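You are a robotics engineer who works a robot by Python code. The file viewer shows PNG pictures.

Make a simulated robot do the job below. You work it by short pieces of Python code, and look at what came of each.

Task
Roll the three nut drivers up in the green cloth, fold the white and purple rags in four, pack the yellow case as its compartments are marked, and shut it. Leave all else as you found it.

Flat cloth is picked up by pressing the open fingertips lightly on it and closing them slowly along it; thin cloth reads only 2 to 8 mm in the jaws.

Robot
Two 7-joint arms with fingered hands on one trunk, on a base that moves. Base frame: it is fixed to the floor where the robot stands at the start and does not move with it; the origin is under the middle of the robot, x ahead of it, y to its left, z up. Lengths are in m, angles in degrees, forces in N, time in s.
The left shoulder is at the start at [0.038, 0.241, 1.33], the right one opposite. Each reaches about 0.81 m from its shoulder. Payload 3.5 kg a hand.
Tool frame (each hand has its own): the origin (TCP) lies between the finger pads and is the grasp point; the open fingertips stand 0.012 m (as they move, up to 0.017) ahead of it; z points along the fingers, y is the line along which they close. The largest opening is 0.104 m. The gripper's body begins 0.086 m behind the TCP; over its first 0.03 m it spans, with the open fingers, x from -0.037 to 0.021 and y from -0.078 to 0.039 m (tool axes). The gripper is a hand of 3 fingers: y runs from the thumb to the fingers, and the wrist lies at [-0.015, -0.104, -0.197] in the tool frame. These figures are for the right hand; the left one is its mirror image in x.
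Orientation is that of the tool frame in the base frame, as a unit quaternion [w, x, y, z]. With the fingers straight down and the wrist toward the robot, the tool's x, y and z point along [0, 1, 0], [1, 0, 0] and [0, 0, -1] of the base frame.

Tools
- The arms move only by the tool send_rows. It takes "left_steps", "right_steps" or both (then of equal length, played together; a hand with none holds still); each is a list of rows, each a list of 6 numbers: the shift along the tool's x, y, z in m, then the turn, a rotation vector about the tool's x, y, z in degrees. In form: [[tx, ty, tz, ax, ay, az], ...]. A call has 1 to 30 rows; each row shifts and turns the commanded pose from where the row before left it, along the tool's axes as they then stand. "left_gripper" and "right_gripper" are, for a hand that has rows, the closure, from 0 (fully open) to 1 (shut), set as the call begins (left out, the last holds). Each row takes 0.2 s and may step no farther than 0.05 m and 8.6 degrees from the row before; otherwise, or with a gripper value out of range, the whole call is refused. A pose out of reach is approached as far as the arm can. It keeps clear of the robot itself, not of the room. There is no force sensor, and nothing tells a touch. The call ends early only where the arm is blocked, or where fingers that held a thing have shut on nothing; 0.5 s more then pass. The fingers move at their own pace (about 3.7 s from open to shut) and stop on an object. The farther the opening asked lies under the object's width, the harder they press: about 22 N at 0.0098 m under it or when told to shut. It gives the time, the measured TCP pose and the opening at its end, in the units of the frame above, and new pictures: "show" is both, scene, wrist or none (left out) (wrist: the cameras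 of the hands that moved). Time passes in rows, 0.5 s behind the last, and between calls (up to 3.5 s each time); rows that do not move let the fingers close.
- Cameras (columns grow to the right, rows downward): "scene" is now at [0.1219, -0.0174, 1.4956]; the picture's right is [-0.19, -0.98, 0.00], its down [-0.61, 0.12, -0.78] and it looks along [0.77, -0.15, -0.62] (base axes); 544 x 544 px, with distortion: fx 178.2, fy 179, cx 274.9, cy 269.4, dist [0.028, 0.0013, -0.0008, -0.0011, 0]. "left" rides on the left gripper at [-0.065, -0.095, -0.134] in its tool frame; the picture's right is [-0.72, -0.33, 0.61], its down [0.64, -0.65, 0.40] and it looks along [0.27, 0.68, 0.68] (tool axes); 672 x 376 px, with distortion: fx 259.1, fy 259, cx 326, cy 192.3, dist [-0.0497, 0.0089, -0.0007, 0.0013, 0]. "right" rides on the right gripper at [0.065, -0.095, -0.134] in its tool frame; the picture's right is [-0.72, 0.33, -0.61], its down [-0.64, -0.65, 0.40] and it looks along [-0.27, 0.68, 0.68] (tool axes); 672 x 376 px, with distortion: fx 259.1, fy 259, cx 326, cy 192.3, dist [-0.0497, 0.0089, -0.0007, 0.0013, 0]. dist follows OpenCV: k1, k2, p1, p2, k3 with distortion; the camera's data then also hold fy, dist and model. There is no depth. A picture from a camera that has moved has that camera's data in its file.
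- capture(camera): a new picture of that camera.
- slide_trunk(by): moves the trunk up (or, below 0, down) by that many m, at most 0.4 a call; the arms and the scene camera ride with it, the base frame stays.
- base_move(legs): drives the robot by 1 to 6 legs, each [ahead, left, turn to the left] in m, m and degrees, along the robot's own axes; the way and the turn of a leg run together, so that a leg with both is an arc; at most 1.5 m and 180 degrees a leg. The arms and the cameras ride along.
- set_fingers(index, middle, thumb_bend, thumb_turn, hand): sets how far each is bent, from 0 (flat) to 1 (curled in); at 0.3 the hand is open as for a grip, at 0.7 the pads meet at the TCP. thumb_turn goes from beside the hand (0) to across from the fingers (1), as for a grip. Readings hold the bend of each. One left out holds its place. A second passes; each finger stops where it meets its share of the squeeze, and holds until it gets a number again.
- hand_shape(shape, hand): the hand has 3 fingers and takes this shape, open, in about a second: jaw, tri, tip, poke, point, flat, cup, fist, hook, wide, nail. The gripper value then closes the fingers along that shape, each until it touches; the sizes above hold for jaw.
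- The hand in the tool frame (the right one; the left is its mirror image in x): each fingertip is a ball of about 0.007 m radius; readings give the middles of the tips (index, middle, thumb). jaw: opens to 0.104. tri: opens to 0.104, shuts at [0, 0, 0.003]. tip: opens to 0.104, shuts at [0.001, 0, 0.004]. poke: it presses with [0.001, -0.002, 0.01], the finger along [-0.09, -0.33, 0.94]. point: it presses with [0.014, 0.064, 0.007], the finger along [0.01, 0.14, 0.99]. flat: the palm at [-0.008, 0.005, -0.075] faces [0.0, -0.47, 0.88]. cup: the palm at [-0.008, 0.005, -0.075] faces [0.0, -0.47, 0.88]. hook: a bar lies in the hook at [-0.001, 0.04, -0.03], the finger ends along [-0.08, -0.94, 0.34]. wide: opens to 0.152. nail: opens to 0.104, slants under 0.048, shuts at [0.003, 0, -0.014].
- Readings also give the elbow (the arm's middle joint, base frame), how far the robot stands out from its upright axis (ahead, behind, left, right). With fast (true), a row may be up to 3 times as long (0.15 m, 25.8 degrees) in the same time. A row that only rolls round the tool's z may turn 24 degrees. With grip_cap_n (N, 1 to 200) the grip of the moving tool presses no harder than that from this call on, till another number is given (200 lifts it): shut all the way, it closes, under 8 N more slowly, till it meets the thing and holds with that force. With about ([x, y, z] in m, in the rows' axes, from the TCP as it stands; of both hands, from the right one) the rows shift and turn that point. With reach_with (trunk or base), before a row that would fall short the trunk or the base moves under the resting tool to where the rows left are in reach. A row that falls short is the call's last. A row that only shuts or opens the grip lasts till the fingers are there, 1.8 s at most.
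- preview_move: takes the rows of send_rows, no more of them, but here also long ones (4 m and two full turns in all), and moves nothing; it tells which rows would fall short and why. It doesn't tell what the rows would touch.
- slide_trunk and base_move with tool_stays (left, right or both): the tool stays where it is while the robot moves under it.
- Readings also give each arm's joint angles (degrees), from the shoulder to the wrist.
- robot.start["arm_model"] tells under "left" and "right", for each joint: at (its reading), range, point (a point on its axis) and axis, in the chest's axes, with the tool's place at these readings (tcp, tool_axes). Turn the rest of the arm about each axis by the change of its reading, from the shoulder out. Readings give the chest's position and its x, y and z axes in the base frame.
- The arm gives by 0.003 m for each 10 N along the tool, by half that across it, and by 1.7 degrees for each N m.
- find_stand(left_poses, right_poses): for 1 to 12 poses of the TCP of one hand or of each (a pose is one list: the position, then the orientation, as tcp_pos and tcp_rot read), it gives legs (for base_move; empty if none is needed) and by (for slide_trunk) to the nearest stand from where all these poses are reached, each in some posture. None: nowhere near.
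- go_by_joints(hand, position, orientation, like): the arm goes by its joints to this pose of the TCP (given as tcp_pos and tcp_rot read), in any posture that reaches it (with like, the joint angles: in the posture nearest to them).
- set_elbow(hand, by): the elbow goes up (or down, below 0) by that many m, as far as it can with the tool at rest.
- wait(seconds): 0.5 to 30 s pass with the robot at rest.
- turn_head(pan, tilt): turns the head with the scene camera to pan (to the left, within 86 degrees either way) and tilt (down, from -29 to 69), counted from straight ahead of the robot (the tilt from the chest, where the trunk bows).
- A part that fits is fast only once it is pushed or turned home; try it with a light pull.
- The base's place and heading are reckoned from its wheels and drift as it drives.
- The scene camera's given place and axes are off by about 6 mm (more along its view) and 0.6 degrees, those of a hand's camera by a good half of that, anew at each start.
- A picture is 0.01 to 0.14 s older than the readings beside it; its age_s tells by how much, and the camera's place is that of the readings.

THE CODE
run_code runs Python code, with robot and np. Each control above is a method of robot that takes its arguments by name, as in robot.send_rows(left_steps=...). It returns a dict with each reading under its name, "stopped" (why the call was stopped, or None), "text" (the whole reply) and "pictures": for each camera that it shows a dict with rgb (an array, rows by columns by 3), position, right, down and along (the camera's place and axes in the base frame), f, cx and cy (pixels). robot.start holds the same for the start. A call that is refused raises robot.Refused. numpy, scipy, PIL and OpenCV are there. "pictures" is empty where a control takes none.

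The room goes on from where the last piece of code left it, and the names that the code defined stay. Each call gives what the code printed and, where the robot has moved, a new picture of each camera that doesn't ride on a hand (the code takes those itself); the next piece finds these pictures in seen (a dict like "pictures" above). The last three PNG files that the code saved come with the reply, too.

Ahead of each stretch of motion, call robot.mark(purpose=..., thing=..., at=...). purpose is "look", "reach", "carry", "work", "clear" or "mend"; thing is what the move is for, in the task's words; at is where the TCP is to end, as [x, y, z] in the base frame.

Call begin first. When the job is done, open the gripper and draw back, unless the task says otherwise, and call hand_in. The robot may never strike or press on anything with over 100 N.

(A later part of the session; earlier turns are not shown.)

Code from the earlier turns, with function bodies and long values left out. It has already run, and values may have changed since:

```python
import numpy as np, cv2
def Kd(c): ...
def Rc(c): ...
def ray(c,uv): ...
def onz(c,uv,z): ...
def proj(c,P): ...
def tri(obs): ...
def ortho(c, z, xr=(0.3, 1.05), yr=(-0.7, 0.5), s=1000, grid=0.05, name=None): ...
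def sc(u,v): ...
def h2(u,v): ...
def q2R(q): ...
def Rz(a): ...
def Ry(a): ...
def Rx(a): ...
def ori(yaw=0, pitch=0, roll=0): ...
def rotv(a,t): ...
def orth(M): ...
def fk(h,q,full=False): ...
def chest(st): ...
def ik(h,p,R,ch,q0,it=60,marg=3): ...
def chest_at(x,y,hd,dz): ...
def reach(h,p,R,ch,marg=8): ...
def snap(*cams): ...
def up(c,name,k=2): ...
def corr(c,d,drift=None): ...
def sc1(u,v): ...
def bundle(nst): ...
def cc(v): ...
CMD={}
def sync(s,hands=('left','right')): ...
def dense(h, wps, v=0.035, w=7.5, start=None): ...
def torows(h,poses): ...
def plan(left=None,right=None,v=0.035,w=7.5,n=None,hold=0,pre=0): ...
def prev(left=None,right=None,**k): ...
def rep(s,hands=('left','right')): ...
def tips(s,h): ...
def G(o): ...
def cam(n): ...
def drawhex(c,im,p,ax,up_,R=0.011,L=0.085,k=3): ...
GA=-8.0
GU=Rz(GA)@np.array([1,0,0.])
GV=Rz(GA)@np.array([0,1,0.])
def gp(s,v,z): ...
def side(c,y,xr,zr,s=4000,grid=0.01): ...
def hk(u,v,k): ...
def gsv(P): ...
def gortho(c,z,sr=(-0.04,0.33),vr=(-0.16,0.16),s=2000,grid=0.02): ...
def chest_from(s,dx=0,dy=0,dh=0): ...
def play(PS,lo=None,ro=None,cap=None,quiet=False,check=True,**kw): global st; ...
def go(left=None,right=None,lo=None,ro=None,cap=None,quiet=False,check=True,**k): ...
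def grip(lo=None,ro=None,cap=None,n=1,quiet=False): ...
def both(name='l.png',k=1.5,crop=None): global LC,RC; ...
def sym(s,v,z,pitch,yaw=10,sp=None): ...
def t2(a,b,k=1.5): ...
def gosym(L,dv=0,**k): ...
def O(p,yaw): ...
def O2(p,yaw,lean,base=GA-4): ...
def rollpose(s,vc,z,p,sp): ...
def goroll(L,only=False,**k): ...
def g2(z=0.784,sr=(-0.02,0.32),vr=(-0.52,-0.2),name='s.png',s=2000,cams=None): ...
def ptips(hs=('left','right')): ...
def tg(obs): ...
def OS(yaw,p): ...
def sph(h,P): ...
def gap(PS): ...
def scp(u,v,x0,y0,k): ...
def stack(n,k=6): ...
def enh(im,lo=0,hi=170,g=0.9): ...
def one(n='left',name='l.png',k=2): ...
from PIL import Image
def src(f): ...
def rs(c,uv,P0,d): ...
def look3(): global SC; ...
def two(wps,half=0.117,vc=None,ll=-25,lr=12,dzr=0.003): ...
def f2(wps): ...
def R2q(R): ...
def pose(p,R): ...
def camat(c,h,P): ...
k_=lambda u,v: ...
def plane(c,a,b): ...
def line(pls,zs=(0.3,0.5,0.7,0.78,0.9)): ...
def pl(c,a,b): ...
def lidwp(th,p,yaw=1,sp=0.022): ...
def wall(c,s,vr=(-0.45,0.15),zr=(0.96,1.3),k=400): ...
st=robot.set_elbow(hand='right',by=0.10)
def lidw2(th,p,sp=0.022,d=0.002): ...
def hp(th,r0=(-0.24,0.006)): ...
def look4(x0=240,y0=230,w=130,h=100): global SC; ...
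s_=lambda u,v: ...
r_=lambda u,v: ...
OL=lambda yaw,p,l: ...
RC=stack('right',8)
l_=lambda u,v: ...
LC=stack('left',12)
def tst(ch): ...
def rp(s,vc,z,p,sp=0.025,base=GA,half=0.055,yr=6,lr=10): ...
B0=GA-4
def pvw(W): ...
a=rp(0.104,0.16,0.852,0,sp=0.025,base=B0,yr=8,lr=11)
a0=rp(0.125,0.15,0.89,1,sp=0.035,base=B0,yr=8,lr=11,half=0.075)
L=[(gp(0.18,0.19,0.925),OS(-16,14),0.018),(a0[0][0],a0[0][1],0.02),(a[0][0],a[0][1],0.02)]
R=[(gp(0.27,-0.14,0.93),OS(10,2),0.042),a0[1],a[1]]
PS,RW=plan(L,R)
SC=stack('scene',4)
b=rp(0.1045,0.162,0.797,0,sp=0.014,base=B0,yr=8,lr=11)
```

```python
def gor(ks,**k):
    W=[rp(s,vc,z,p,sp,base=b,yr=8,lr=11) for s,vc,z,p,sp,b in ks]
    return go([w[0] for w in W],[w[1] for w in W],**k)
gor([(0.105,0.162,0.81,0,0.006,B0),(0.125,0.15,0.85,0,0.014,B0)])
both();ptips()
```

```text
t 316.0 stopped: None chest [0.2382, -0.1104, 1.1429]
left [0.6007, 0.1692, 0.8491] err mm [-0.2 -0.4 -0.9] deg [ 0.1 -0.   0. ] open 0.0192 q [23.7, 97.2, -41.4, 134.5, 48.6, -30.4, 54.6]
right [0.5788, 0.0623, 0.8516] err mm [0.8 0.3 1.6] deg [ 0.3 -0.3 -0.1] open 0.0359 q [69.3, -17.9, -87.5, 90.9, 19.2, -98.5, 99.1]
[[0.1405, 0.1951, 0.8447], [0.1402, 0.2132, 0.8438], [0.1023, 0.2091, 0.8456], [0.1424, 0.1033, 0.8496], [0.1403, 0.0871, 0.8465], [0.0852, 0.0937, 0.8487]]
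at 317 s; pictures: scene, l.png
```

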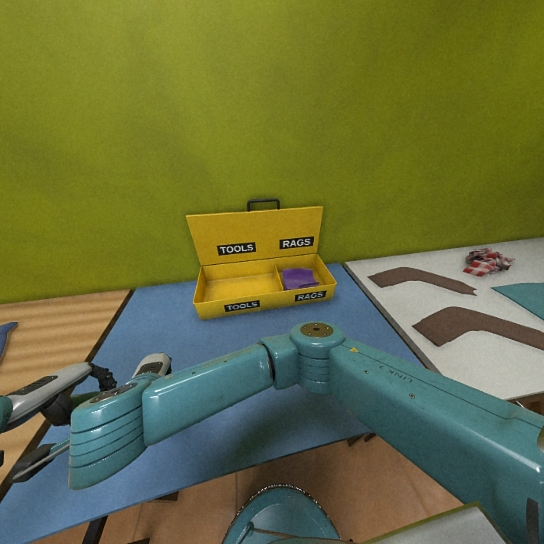

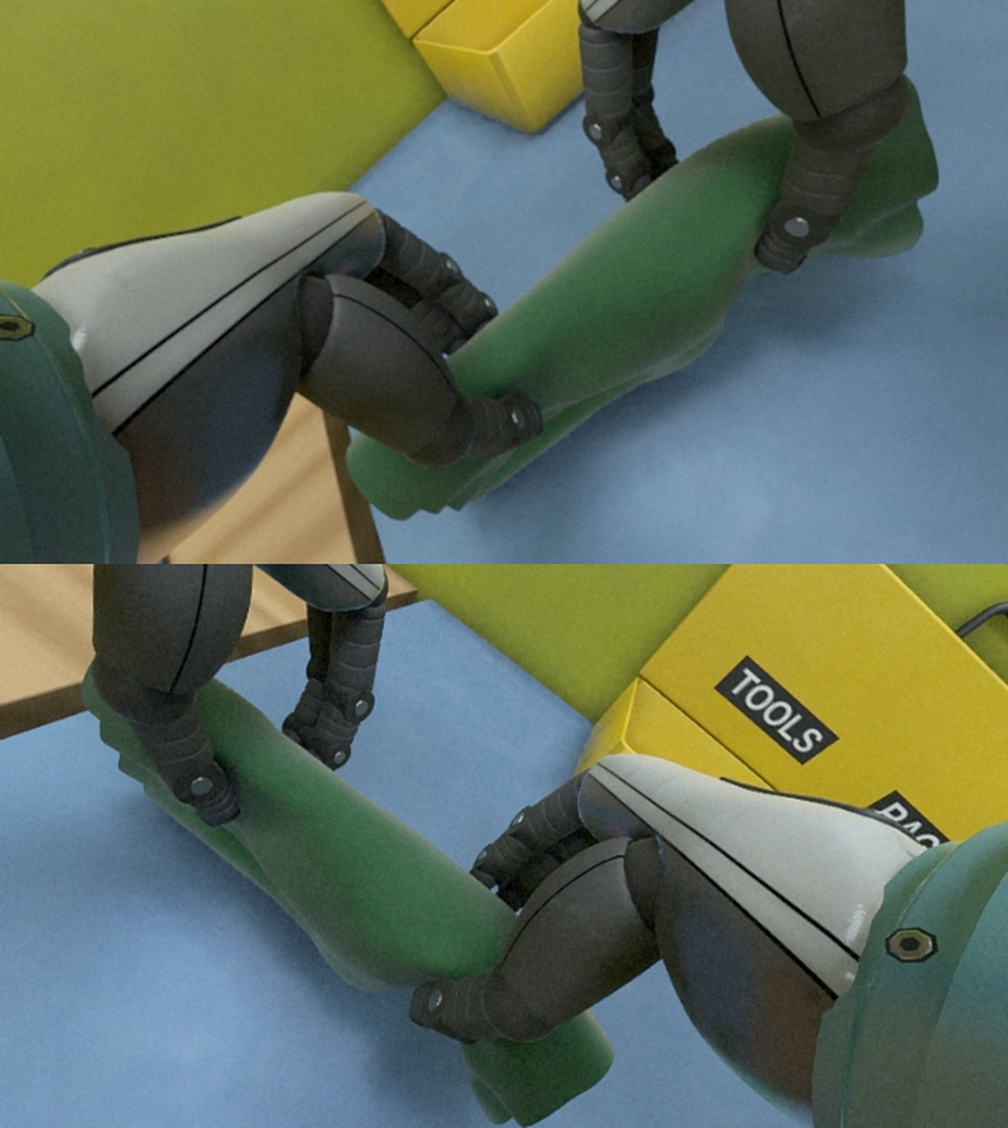

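```python
VT=-0.088;B1=GA+0.8
gor([(0.19,0.09,0.91,2,0.026,B0+1),(0.29,-0.01,0.965,7,0.03,GA-1),(0.40,VT+0.006,0.975,12,0.028,B1),(0.475,VT,0.955,16,0.022,B1)],hold=1)
look4(185,215,130,110);ptips()
```

```text
t 324.4 stopped: None chest [0.2385, -0.1103, 1.1424]
left [0.91, -0.1144, 0.9537] err mm [ 0.2 -0.4 -1.3] deg [ 0.  -0.3 -0.3] open 0.0194 q [76.2, 13.5, -50.3, 68.9, 30.0, -59.5, 37.4]
right [0.8962, -0.2234, 0.9551] err mm [ 0.2 -0.3  0.1] deg [ 0.3 -0.1 -0.1] open 0.0357 q [91.5, 16.5, -79.9, 67.2, 42.4, -49.7, 57.1]
[[0.4877, -0.0417, 0.9529], [0.4863, -0.0237, 0.9516], [0.45, -0.0326, 0.9427], [0.4956, -0.1338, 0.9586], [0.4956, -0.1501, 0.9553], [0.4423, -0.1477, 0.9422]]
at 325 s; pictures: scene, l.png, s.png
```

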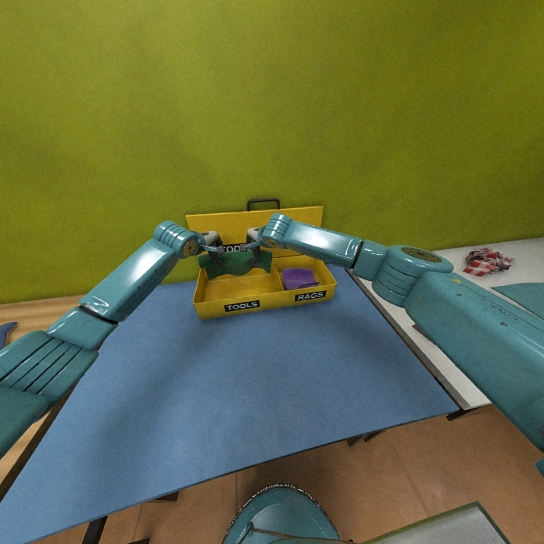

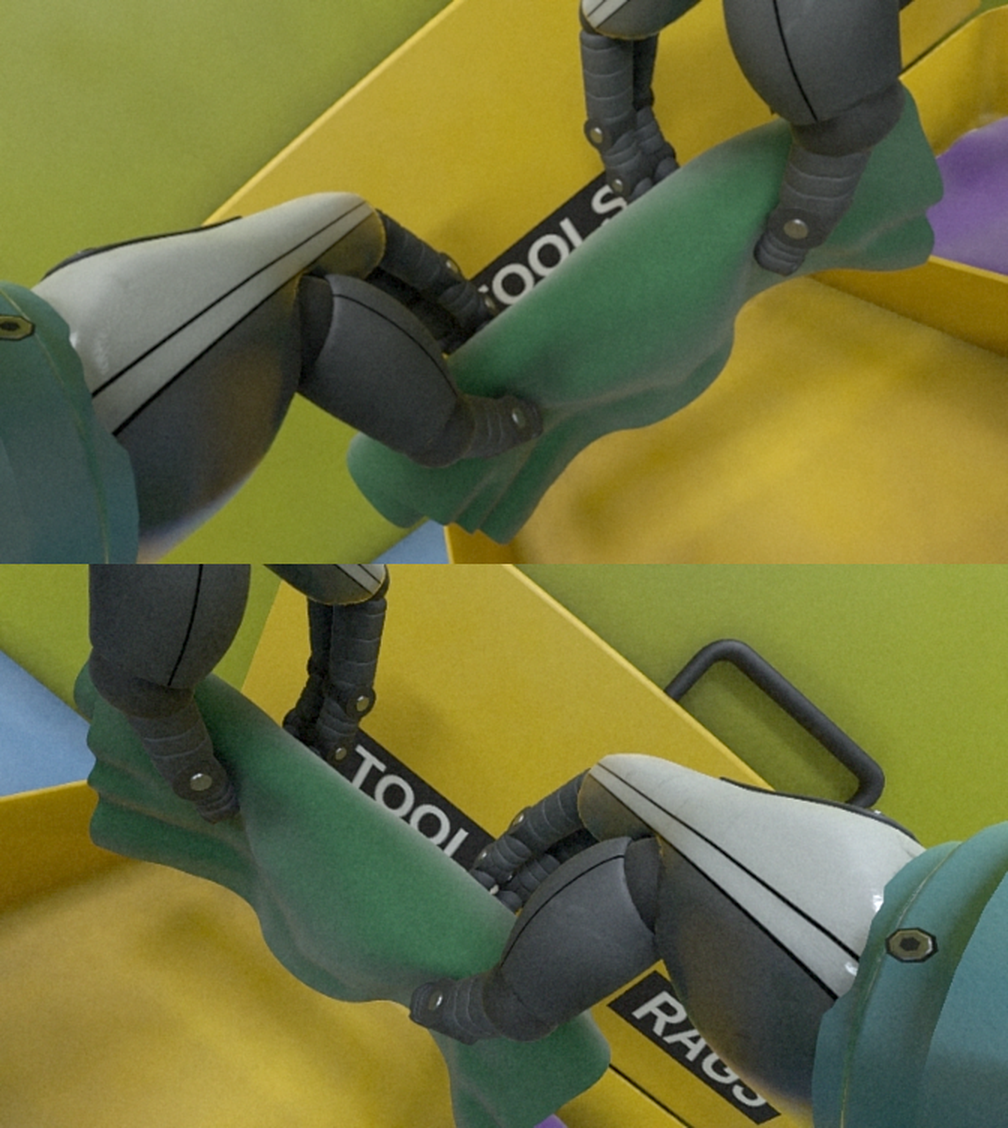

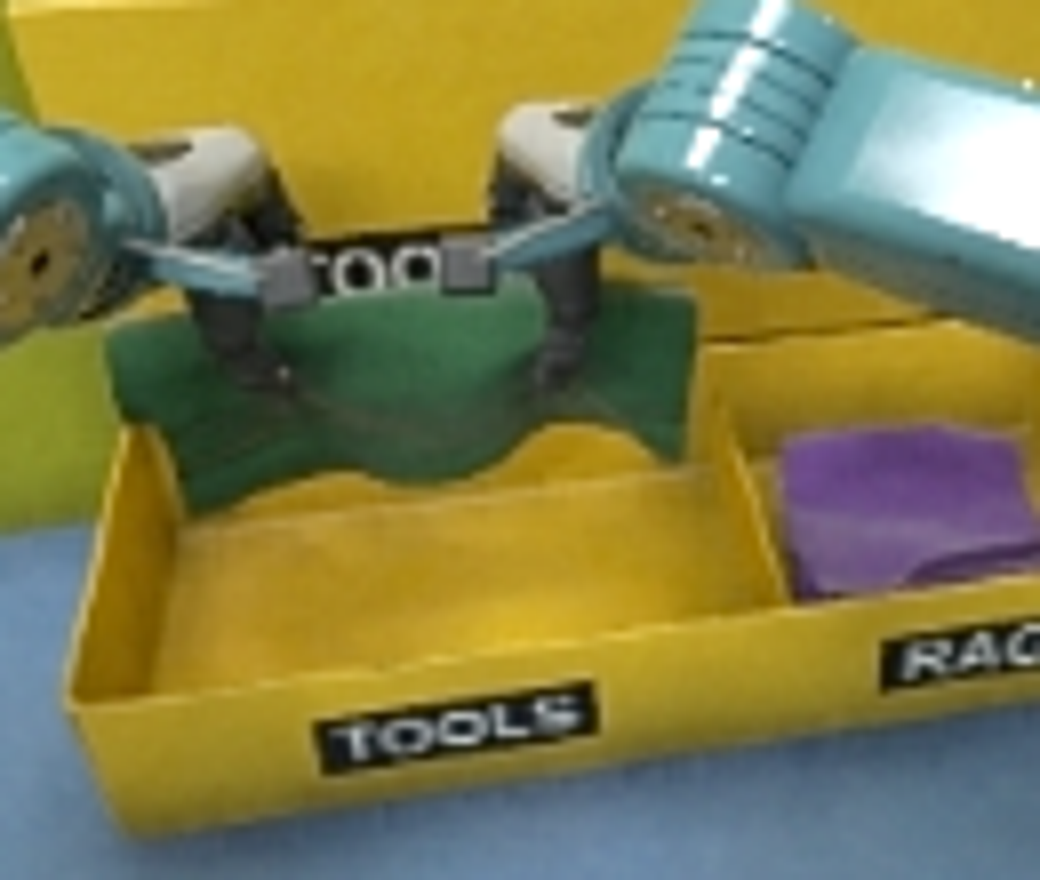

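```python
s_=lambda u,v:(SC,scp(u,v,185,215,8));l_=lambda u,v:(LC,hk(u,v,1.5));r_=lambda u,v:(RC,hk(u,v-564,1.5))
for nm,o in(('Ltop',[s_(106,350),l_(348,462),r_(76,690)]),('Llow',[s_(190,517),l_(503,543),r_(92,840)]),('Rtop',[s_(697,297),l_(905,80),r_(612,1055)]),('Rlow',[s_(684,462),l_(932,258)]),('midlow',[s_(430,484),l_(700,395),r_(300,975)])):
    print(nm,end=' ');tg(o)
```

```text
Ltop [0.4422 0.0268 0.9722] [0.0066, 0.0114, 0.0163]
Llow [0.4454 0.0206 0.8832] [0.0003, 0.0044, 0.0043]
Rtop [ 0.4505 -0.212   0.9681] [0.002, 0.0049, 0.0033]
Rlow [ 0.4341 -0.2027  0.8916] [0.0003, 0.0003]
midlow [ 0.4516 -0.0922  0.885 ] [0.0068, 0.0044, 0.0031]
at 325 s; pictures: none, as the robot has not moved
```

```python
gor([(0.496,VT,0.905,18,0.02,B1),(0.496,VT,0.862,18,0.016,B1),(0.469,VT,0.841,10,0.014,B1),(0.44,VT,0.821,-2,0.014,B1),(0.426,VT,0.809,-9,0.009,B1)])
look4(185,215,130,110);ptips()
```

```text
t 328.0 stopped: None chest [0.2381, -0.1102, 1.1431]
left [0.8616, -0.1073, 0.8078] err mm [ 0.3 -0.1 -1.2] deg [ 0.  -0.2  0.2] open 0.0192 q [72.8, 6.3, -51.5, 47.0, 43.1, -62.6, 27.9]
right [0.8474, -0.2159, 0.8092] err mm [-0.1  0.4  0.2] deg [ 0.4  0.3 -0. ] open 0.0357 q [82.5, 6.9, -78.5, 44.5, 63.9, -52.7, 37.5]
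[[0.4372, -0.0413, 0.8015], [0.4353, -0.0234, 0.8009], [0.3985, -0.0313, 0.8085], [0.4457, -0.1331, 0.8039], [0.4445, -0.1494, 0.801], [0.3906, -0.1473, 0.812]]
at 330 s; pictures: scene, l.png, s.png
```

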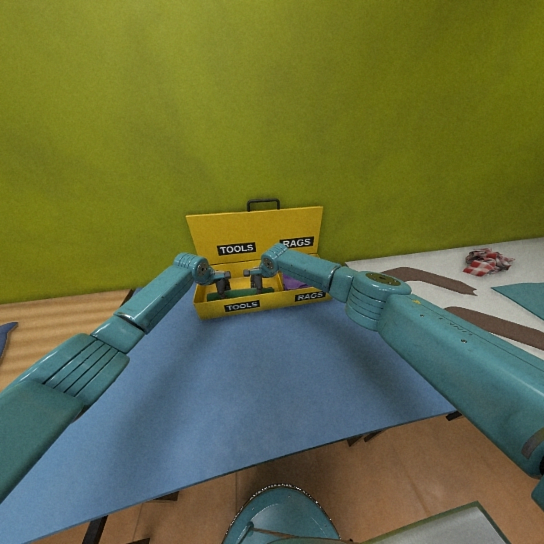

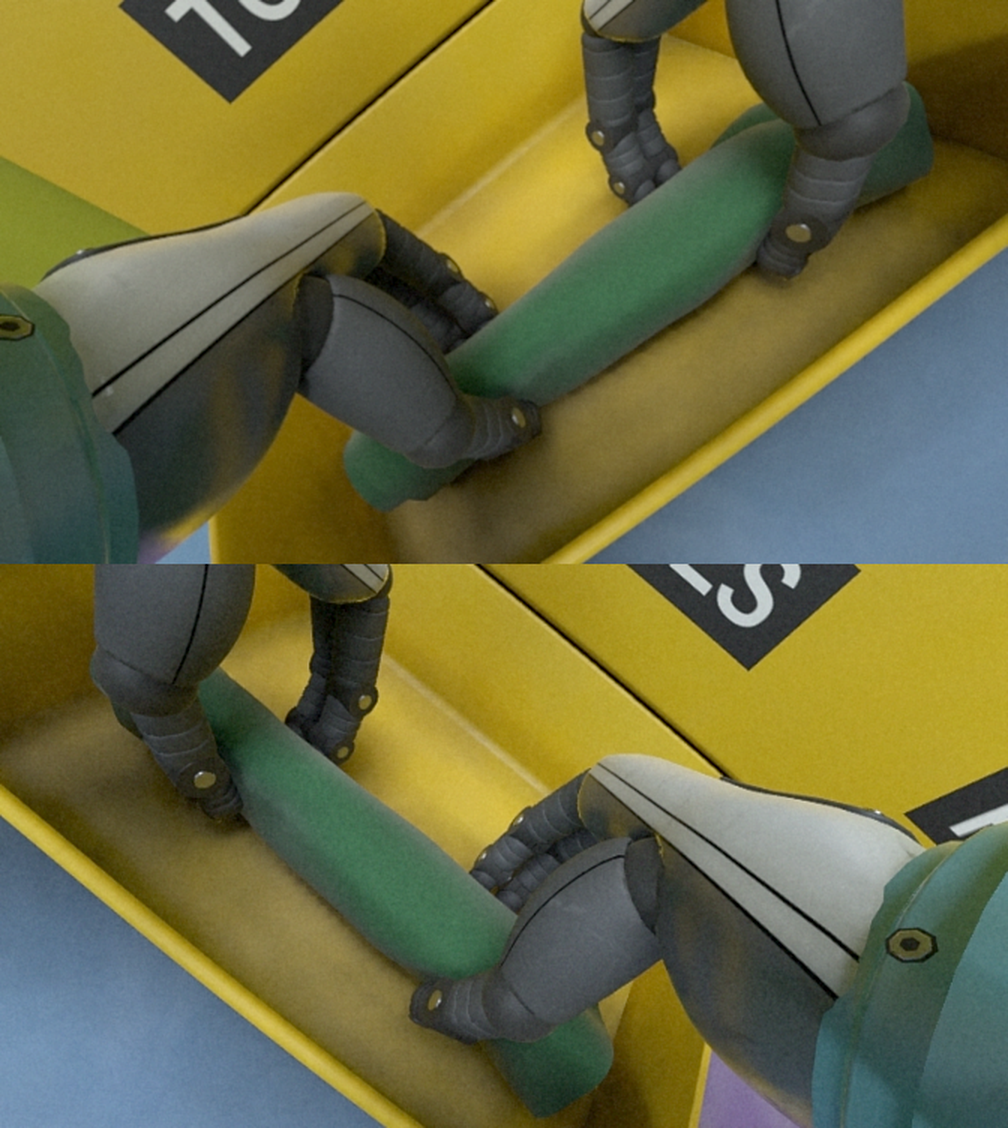

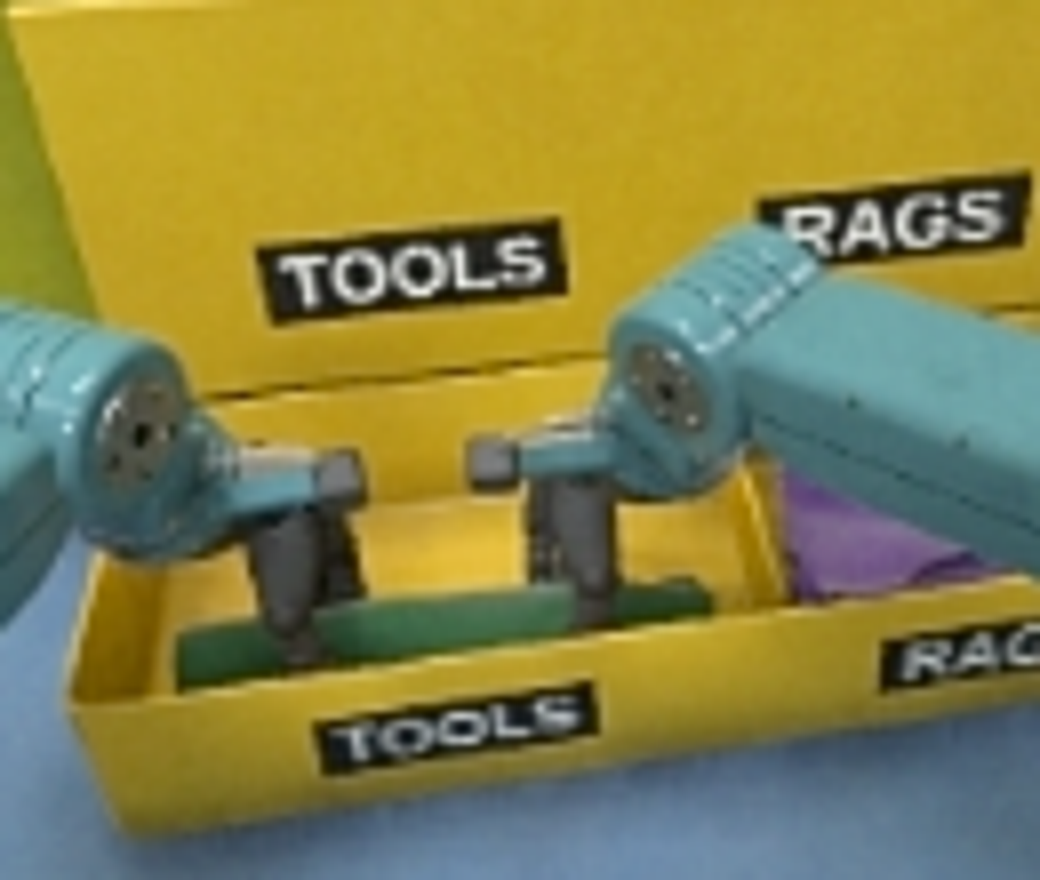

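```python
gor([(0.426,VT,0.806,-8,0.004,B1)],quiet=True)
robot.mark(purpose="clear",thing="green cloth roll",at=list(map(float,gp(0.42,VT-0.07,0.93))))
grip(lo=0.056,ro=0.068)
W=[rp(0.428,VT,0.83,-7,0.01,base=B1,yr=8,lr=11),rp(0.432,VT,0.88,-2,0.025,base=B1,yr=8,lr=11,half=0.058),rp(0.43,VT,0.925,5,0.025,base=B1,yr=8,lr=11,half=0.075)]
go([w[0] for w in W],[w[1] for w in W])
look4(185,215,130,110);g2(0.805,(0.34,0.57),(-0.25,0.07),s=2300,cams=(LC,RC),name='r.png')
```

```text
t 336.2 stopped: None chest [0.2379, -0.1103, 1.1432]
left [0.8609, -0.1073, 0.8051] err mm [-0.4 -0.1 -0.9] deg [-0.1 -0.2 -0.3] open 0.0554 q [71.8, 7.1, -51.6, 48.7, 42.6, -61.7, 28.1]
right [0.8475, -0.2157, 0.8069] err mm [-0.   0.6  0.9] deg [ 0.1 -0.1  0.1] open 0.0724 q [82.0, 7.7, -79.1, 46.5, 62.1, -51.7, 39.3]
t 338.4 stopped: None chest [0.2383, -0.1104, 1.1429]
left [0.8677, -0.0874, 0.9243] err mm [-0.1  0.5 -0.7] deg [-0.   0.   0.1] open 0.0554 q [74.2, 18.2, -50.5, 75.1, 38.2, -69.5, 38.0]
right [0.8488, -0.2371, 0.925] err mm [-0.2 -0.4  0. ] deg [ 0.3 -0.1 -0.1] open 0.0702 q [91.1, 21.7, -81.2, 74.2, 52.7, -56.1, 55.8]
at 338 s; pictures: scene, l.png, s.png, r.png
```

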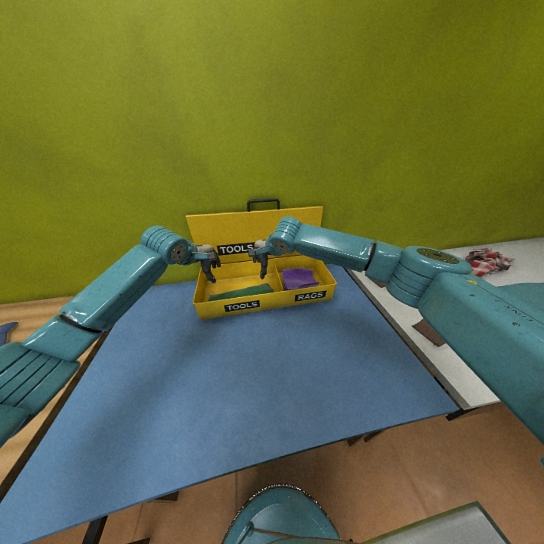

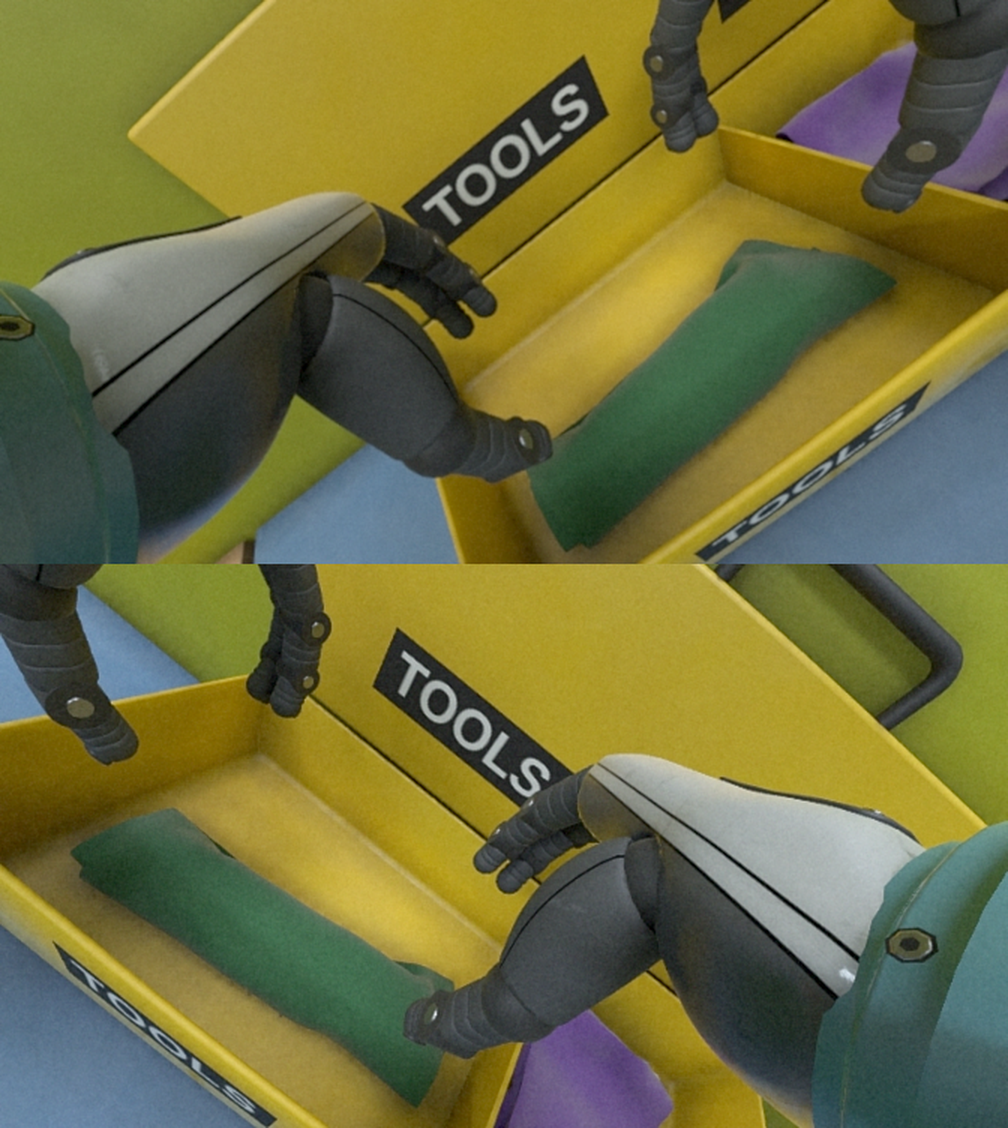

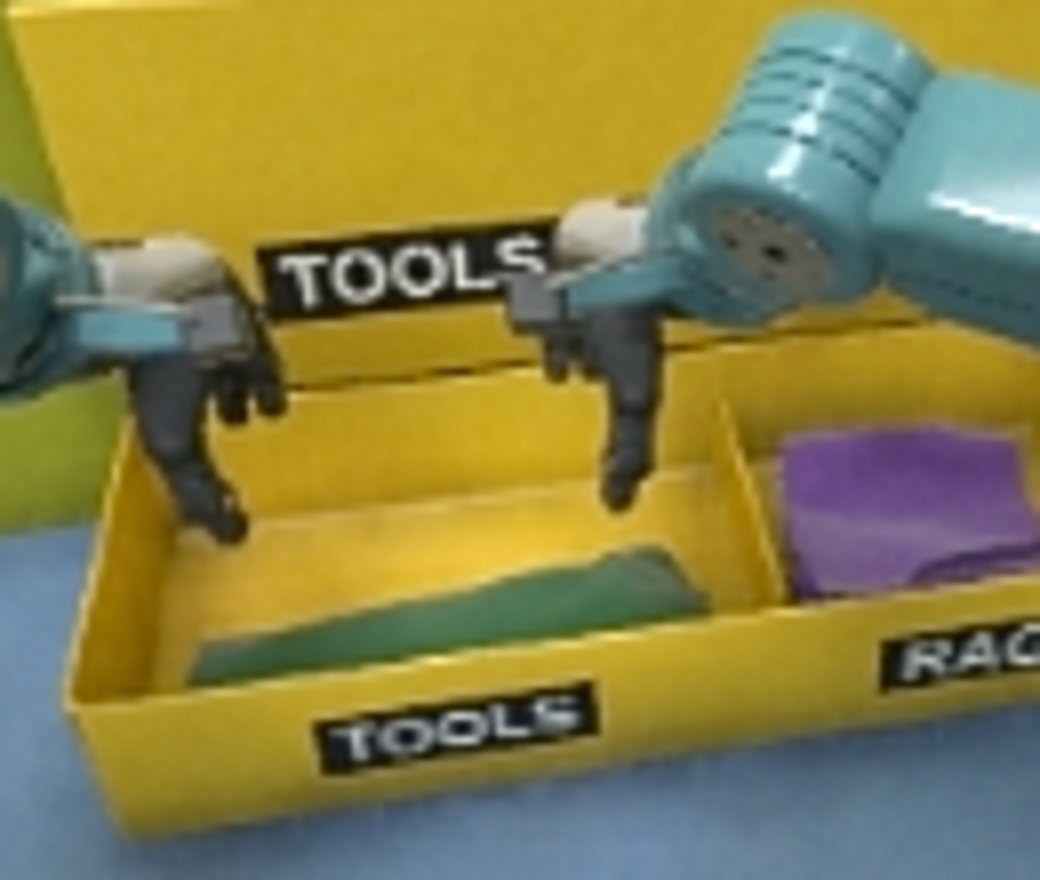

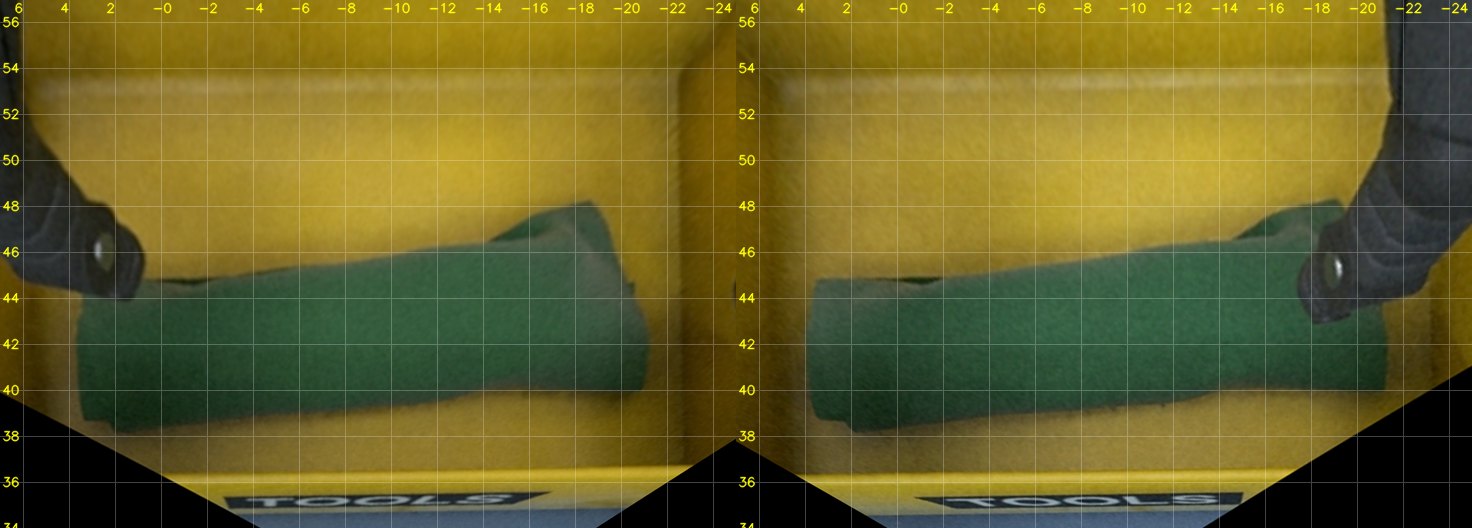

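```python
L=[(gp(0.36,0.04,0.955),OS(-14,18),0.02),(gp(0.24,0.09,0.975),OS(-25,38),0.018)]
R=[(gp(0.44,-0.19,1.03),OS(3,45),0.035),(gp(0.52,-0.207,1.108),OS(1,84),0.03),(gp(0.542,-0.207,1.11),OS(1,86),0.015)]
PS,RW=plan(L,R);print(len(RW['left']),gap(PS).min())
robot.mark(purpose="reach",thing="yellow case",at=list(map(float,gp(0.568,-0.207,1.11))))
play(PS,ro=0.022);ptips(('right',))
for h in('left','right'):print(h,'elbow',gsv(np.array(st[h+'_elbow'])),st[h+'_elbow'][2])
LC=stack('left',4);RC=stack('right',4);SC=stack('scene',4)
a=Image.fromarray(enh(LC['rgb'][10:130,270:430],0,200,0.8)).resize((960,720),Image.BICUBIC);a.save('l.png')
Image.fromarray(enh(RC['rgb'][140:360,170:430],0,200,0.8)).resize((1040,880),Image.BICUBIC).save('r.png')
```

```text
13 0.062
t 341.5 stopped: None chest [0.2379, -0.1105, 1.1435]
left [0.6944, 0.0401, 0.9744] err mm [-0.6 -0.3 -0.6] deg [ 0.  -0.   0.1] open 0.0554 q [31.5, 70.1, -32.0, 138.2, 18.0, -36.5, 54.4]
right [0.9524, -0.2974, 1.1098] err mm [-0.3 -1.7 -0.2] deg [ 0.3  0.  -0.2] open 0.0218 q [85.9, 14.8, -87.2, 58.3, -57.9, -59.5, 125.8]
[[0.5467, -0.2027, 1.1279], [0.5476, -0.2191, 1.1283], [0.545, -0.2077, 1.0906]]
left elbow [-0.1234  0.398 ] 1.039
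right elbow [ 0.1265 -0.4031] 1.065
at 342 s; pictures: scene, l.png, r.png
```

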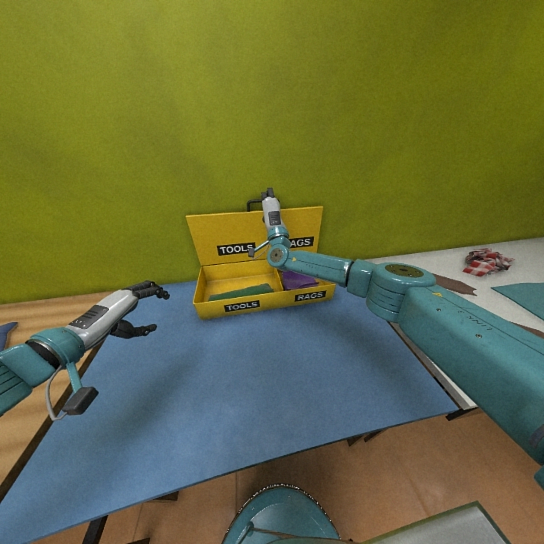

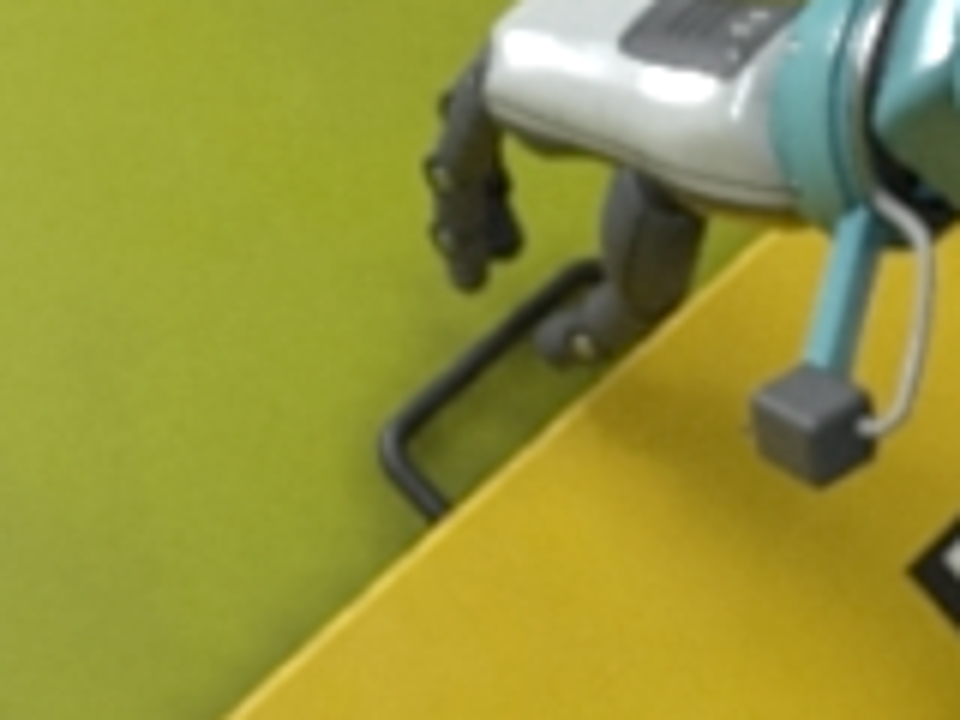

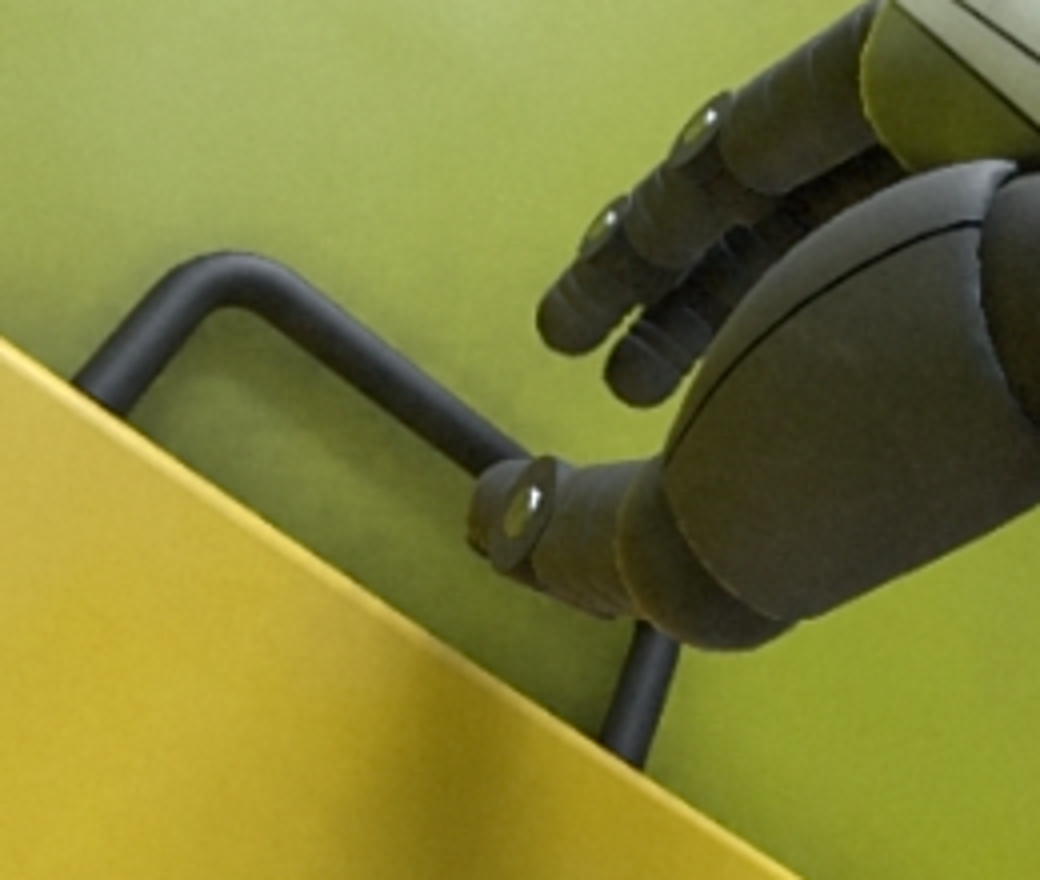

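```python
l_=lambda u,v:(LC,scp(u,v,270,10,6));r_=lambda u,v:(RC,scp(u,v,170,140,4))
bars=[pl(LC,l_(415,410)[1],l_(560,287)[1]),pl(RC,r_(300,313)[1],r_(490,452)[1])]
for vv in(-0.18,-0.207):
    A_=np.array([[n@GU,n[2]] for n,d in bars]);b_=np.array([d-n@gp(0,vv,0) for n,d in bars]);print(vv,np.linalg.solve(A_,b_),np.linalg.cond(A_))
tg([l_(392,445),r_(232,280)]);tg([l_(437,511),r_(100,398)]);print('idx');tg([l_(468,270),r_(573,318)]);print('thumb');tg([l_(555,338),r_(505,505)])
for s in np.arange(0.568,0.60,0.004):
    W_=[wall(c,s,vr=(-0.35,0.05),zr=(1.1,1.3),k=800) for c in(LC,RC)];m=(W_[0][1]*W_[1][1])>0;print(round(s,3),np.corrcoef(W_[0][0][m],W_[1][0][m])[0,1].round(2),m.sum(),end=' | ')
```

```text
-0.18 [0.5746 1.1116] 7.731029622491757
-0.207 [0.5717 1.1107] 7.731029622491757
[ 0.5715 -0.1514  1.1074] [0.0002, 0.0002]
[ 0.5724 -0.1477  1.0803] [0.0012, 0.0012]
idx
[ 0.5475 -0.2004  1.1294] [0.0003, 0.0003]
thumb
[ 0.5447 -0.2049  1.0933] [0.0014, 0.0014]
0.568 0.16 12690 | 0.572 0.25 13596 | 0.576 0.33 14430 | 0.58 0.39 15284 | 0.584 0.4 16182 | 0.588 0.36 17080 | 0.592 0.25 17972 | 0.596 0.17 18830 | 0.6 0.11 19748 |
at 342 s; pictures: none, as the robot has not moved
```

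```python
go(right=[(gp(0.556,-0.2065,1.1118),OS(1,85),0.009),(gp(0.5695,-0.2062,1.1118),OS(1,84),0.006)],ro=0.018);ptips(('right',))
robot.mark(purpose="work",thing="yellow case",at=list(map(float,lidwp(0,42)[0])))
grip(ro=0,cap=12)
HZ=0.871
def lw(th,p,sp,d):
    w=lidwp(th,p,sp=sp);return (w[0]+w[1][:,2]*d+GV*0.0005,w[1],sp)
print(hp(92.2),lw(92.2,84,0.01,-0.0025)[0],CMD['right'][0])
go(right=[lw(86,78,0.009,-0.0025)])
RC=cam('right');ptips(('right',))
Image.fromarray(enh(RC['rgb'][140:360,170:430],0,200,0.8)).resize((1040,880),Image.BICUBIC).save('r.png')
```

```text
t 342.7 stopped: None chest [0.2379, -0.1101, 1.1435]
right [0.98, -0.3003, 1.1113] err mm [-0.1 -1.5 -0.5] deg [ 0.4  0.2 -0.3] open 0.02 q [87.5, 9.5, -86.9, 46.2, -58.7, -53.5, 130.9]
[[0.5754, -0.2017, 1.1268], [0.5755, -0.219, 1.1264], [0.57, -0.2076, 1.0943]]
t 344.4 stopped: None chest [0.2376, -0.1102, 1.1435]
right [0.9796, -0.3006, 1.1121] err mm [-0.5 -1.8  0.3] deg [ 0.4  0.  -0.2] open 0.0065 q [87.5, 9.6, -86.9, 46.3, -58.7, -53.5, 130.8]
(np.float64(0.5722086516794685), np.float64(1.110592773084024)) [ 0.9803 -0.2986  1.1109] [ 0.9801 -0.2988  1.1118]
t 345.5 stopped: None chest [0.2377, -0.1103, 1.143]
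right [0.954, -0.2972, 1.1135] err mm [-0.6 -1.9  2.1] deg [ 0.1 -0.1  0. ] open 0.0059 q [88.0, 17.6, -85.1, 65.1, -45.9, -55.2, 115.1]
[[0.5488, -0.2007, 1.119], [0.549, -0.2203, 1.1188], [0.5428, -0.2082, 1.0996]]
at 346 s; pictures: scene, r.png
```

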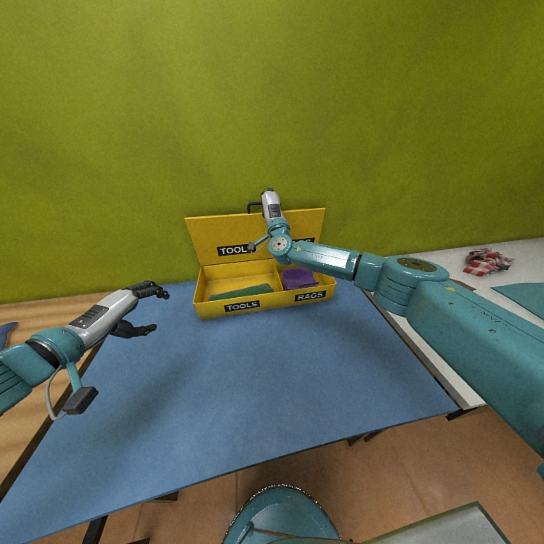

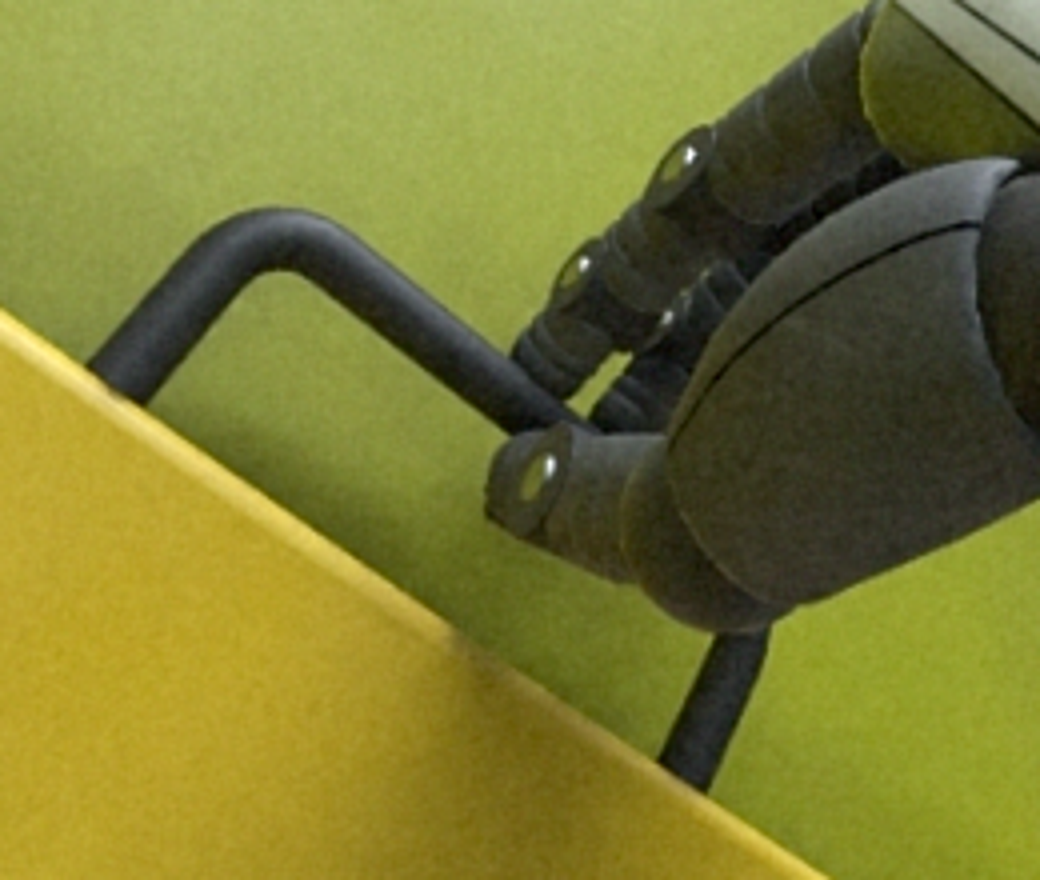

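```python
go(right=[lw(86,77,0.003,0.0055)],ro=0.016,n=4)
grip(ro=0,cap=10)
RC=cam('right');ptips(('right',))
Image.fromarray(enh(RC['rgb'][140:360,170:430],0,200,0.8)).resize((1040,880),Image.BICUBIC).save('r.png')
```

```text
t 346.9 stopped: None chest [0.238, -0.1103, 1.143]
right [0.9623, -0.2974, 1.1095] err mm [-0.  -1.1 -0.1] deg [ 0.4 -0.1 -0.1] open 0.0146 q [88.1, 16.2, -84.8, 62.0, -45.6, -53.5, 115.9]
t 348.0 stopped: None chest [0.2381, -0.1103, 1.143]
right [0.9623, -0.2976, 1.1097] err mm [-0.  -1.3  0.1] deg [ 0.3 -0.1 -0.2] open 0.0094 q [88.1, 16.3, -84.8, 62.1, -45.6, -53.5, 115.8]
[[0.5571, -0.2022, 1.1192], [0.5581, -0.2187, 1.1174], [0.551, -0.2075, 1.0993]]
at 348 s; pictures: scene, r.png
```

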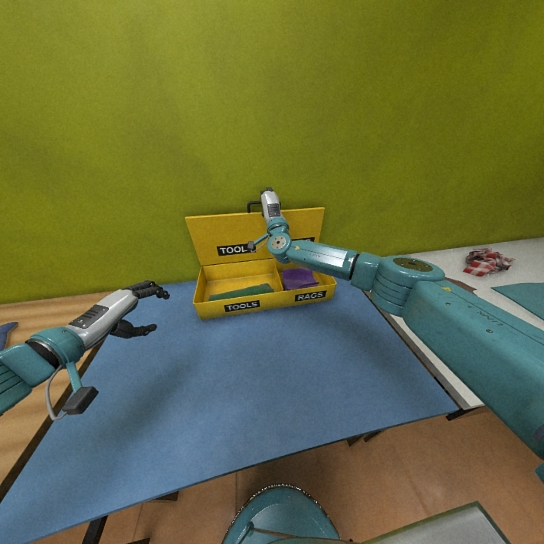

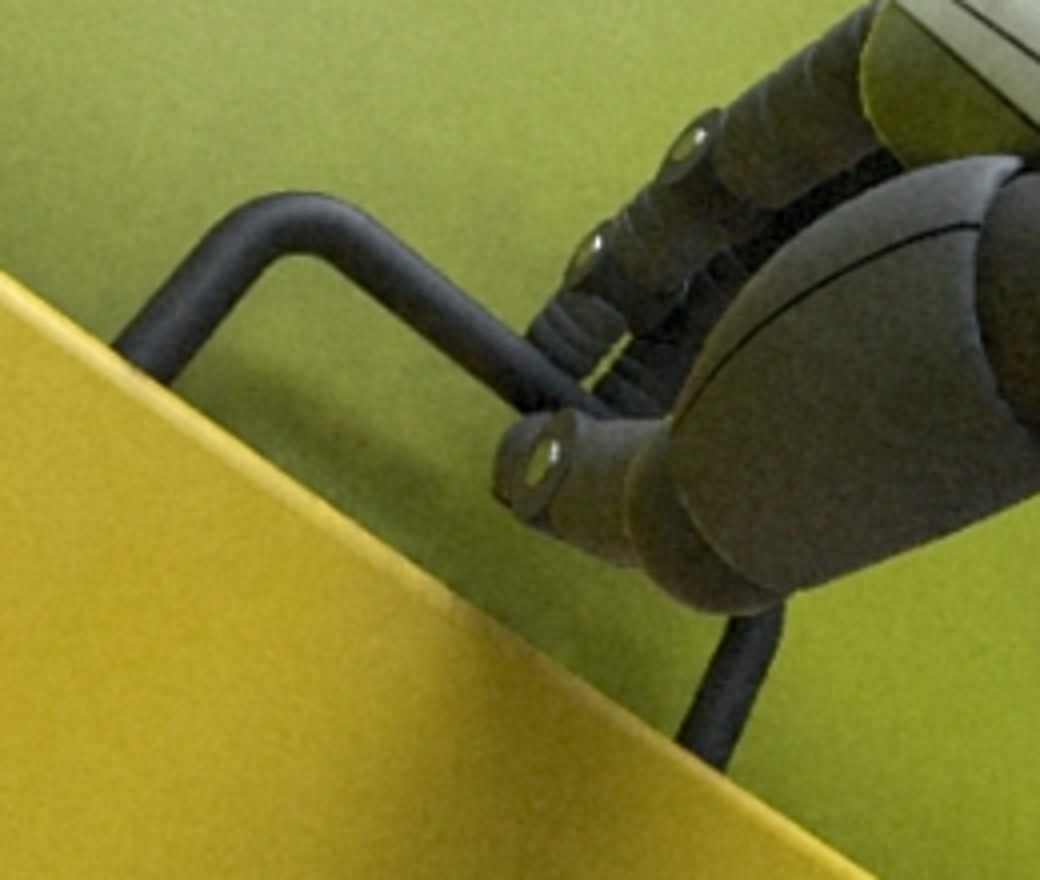

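```python
go(right=[lw(t,45+(t-10)*32/76,0.024,0.0055) for t in range(79,22,-7)],ro=0);print(gsv(np.array(st['right_elbow'])),st['right_elbow'][2])
both();ptips(('right',))
```

```text
t 351.0 stopped: None chest [0.2385, -0.1104, 1.1424]
right [0.7555, -0.2702, 0.9664] err mm [ 0.5 -0.1 -0.4] deg [ 0.3  0.2 -0. ] open 0.0062 q [75.9, 34.9, -88.5, 119.4, -21.2, -85.1, 91.1]
[ 0.0802 -0.5044] 1.029
[[0.3505, -0.2044, 0.9711], [0.3506, -0.2199, 0.969], [0.34, -0.2097, 0.9588]]
at 351 s; pictures: scene, l.png
```

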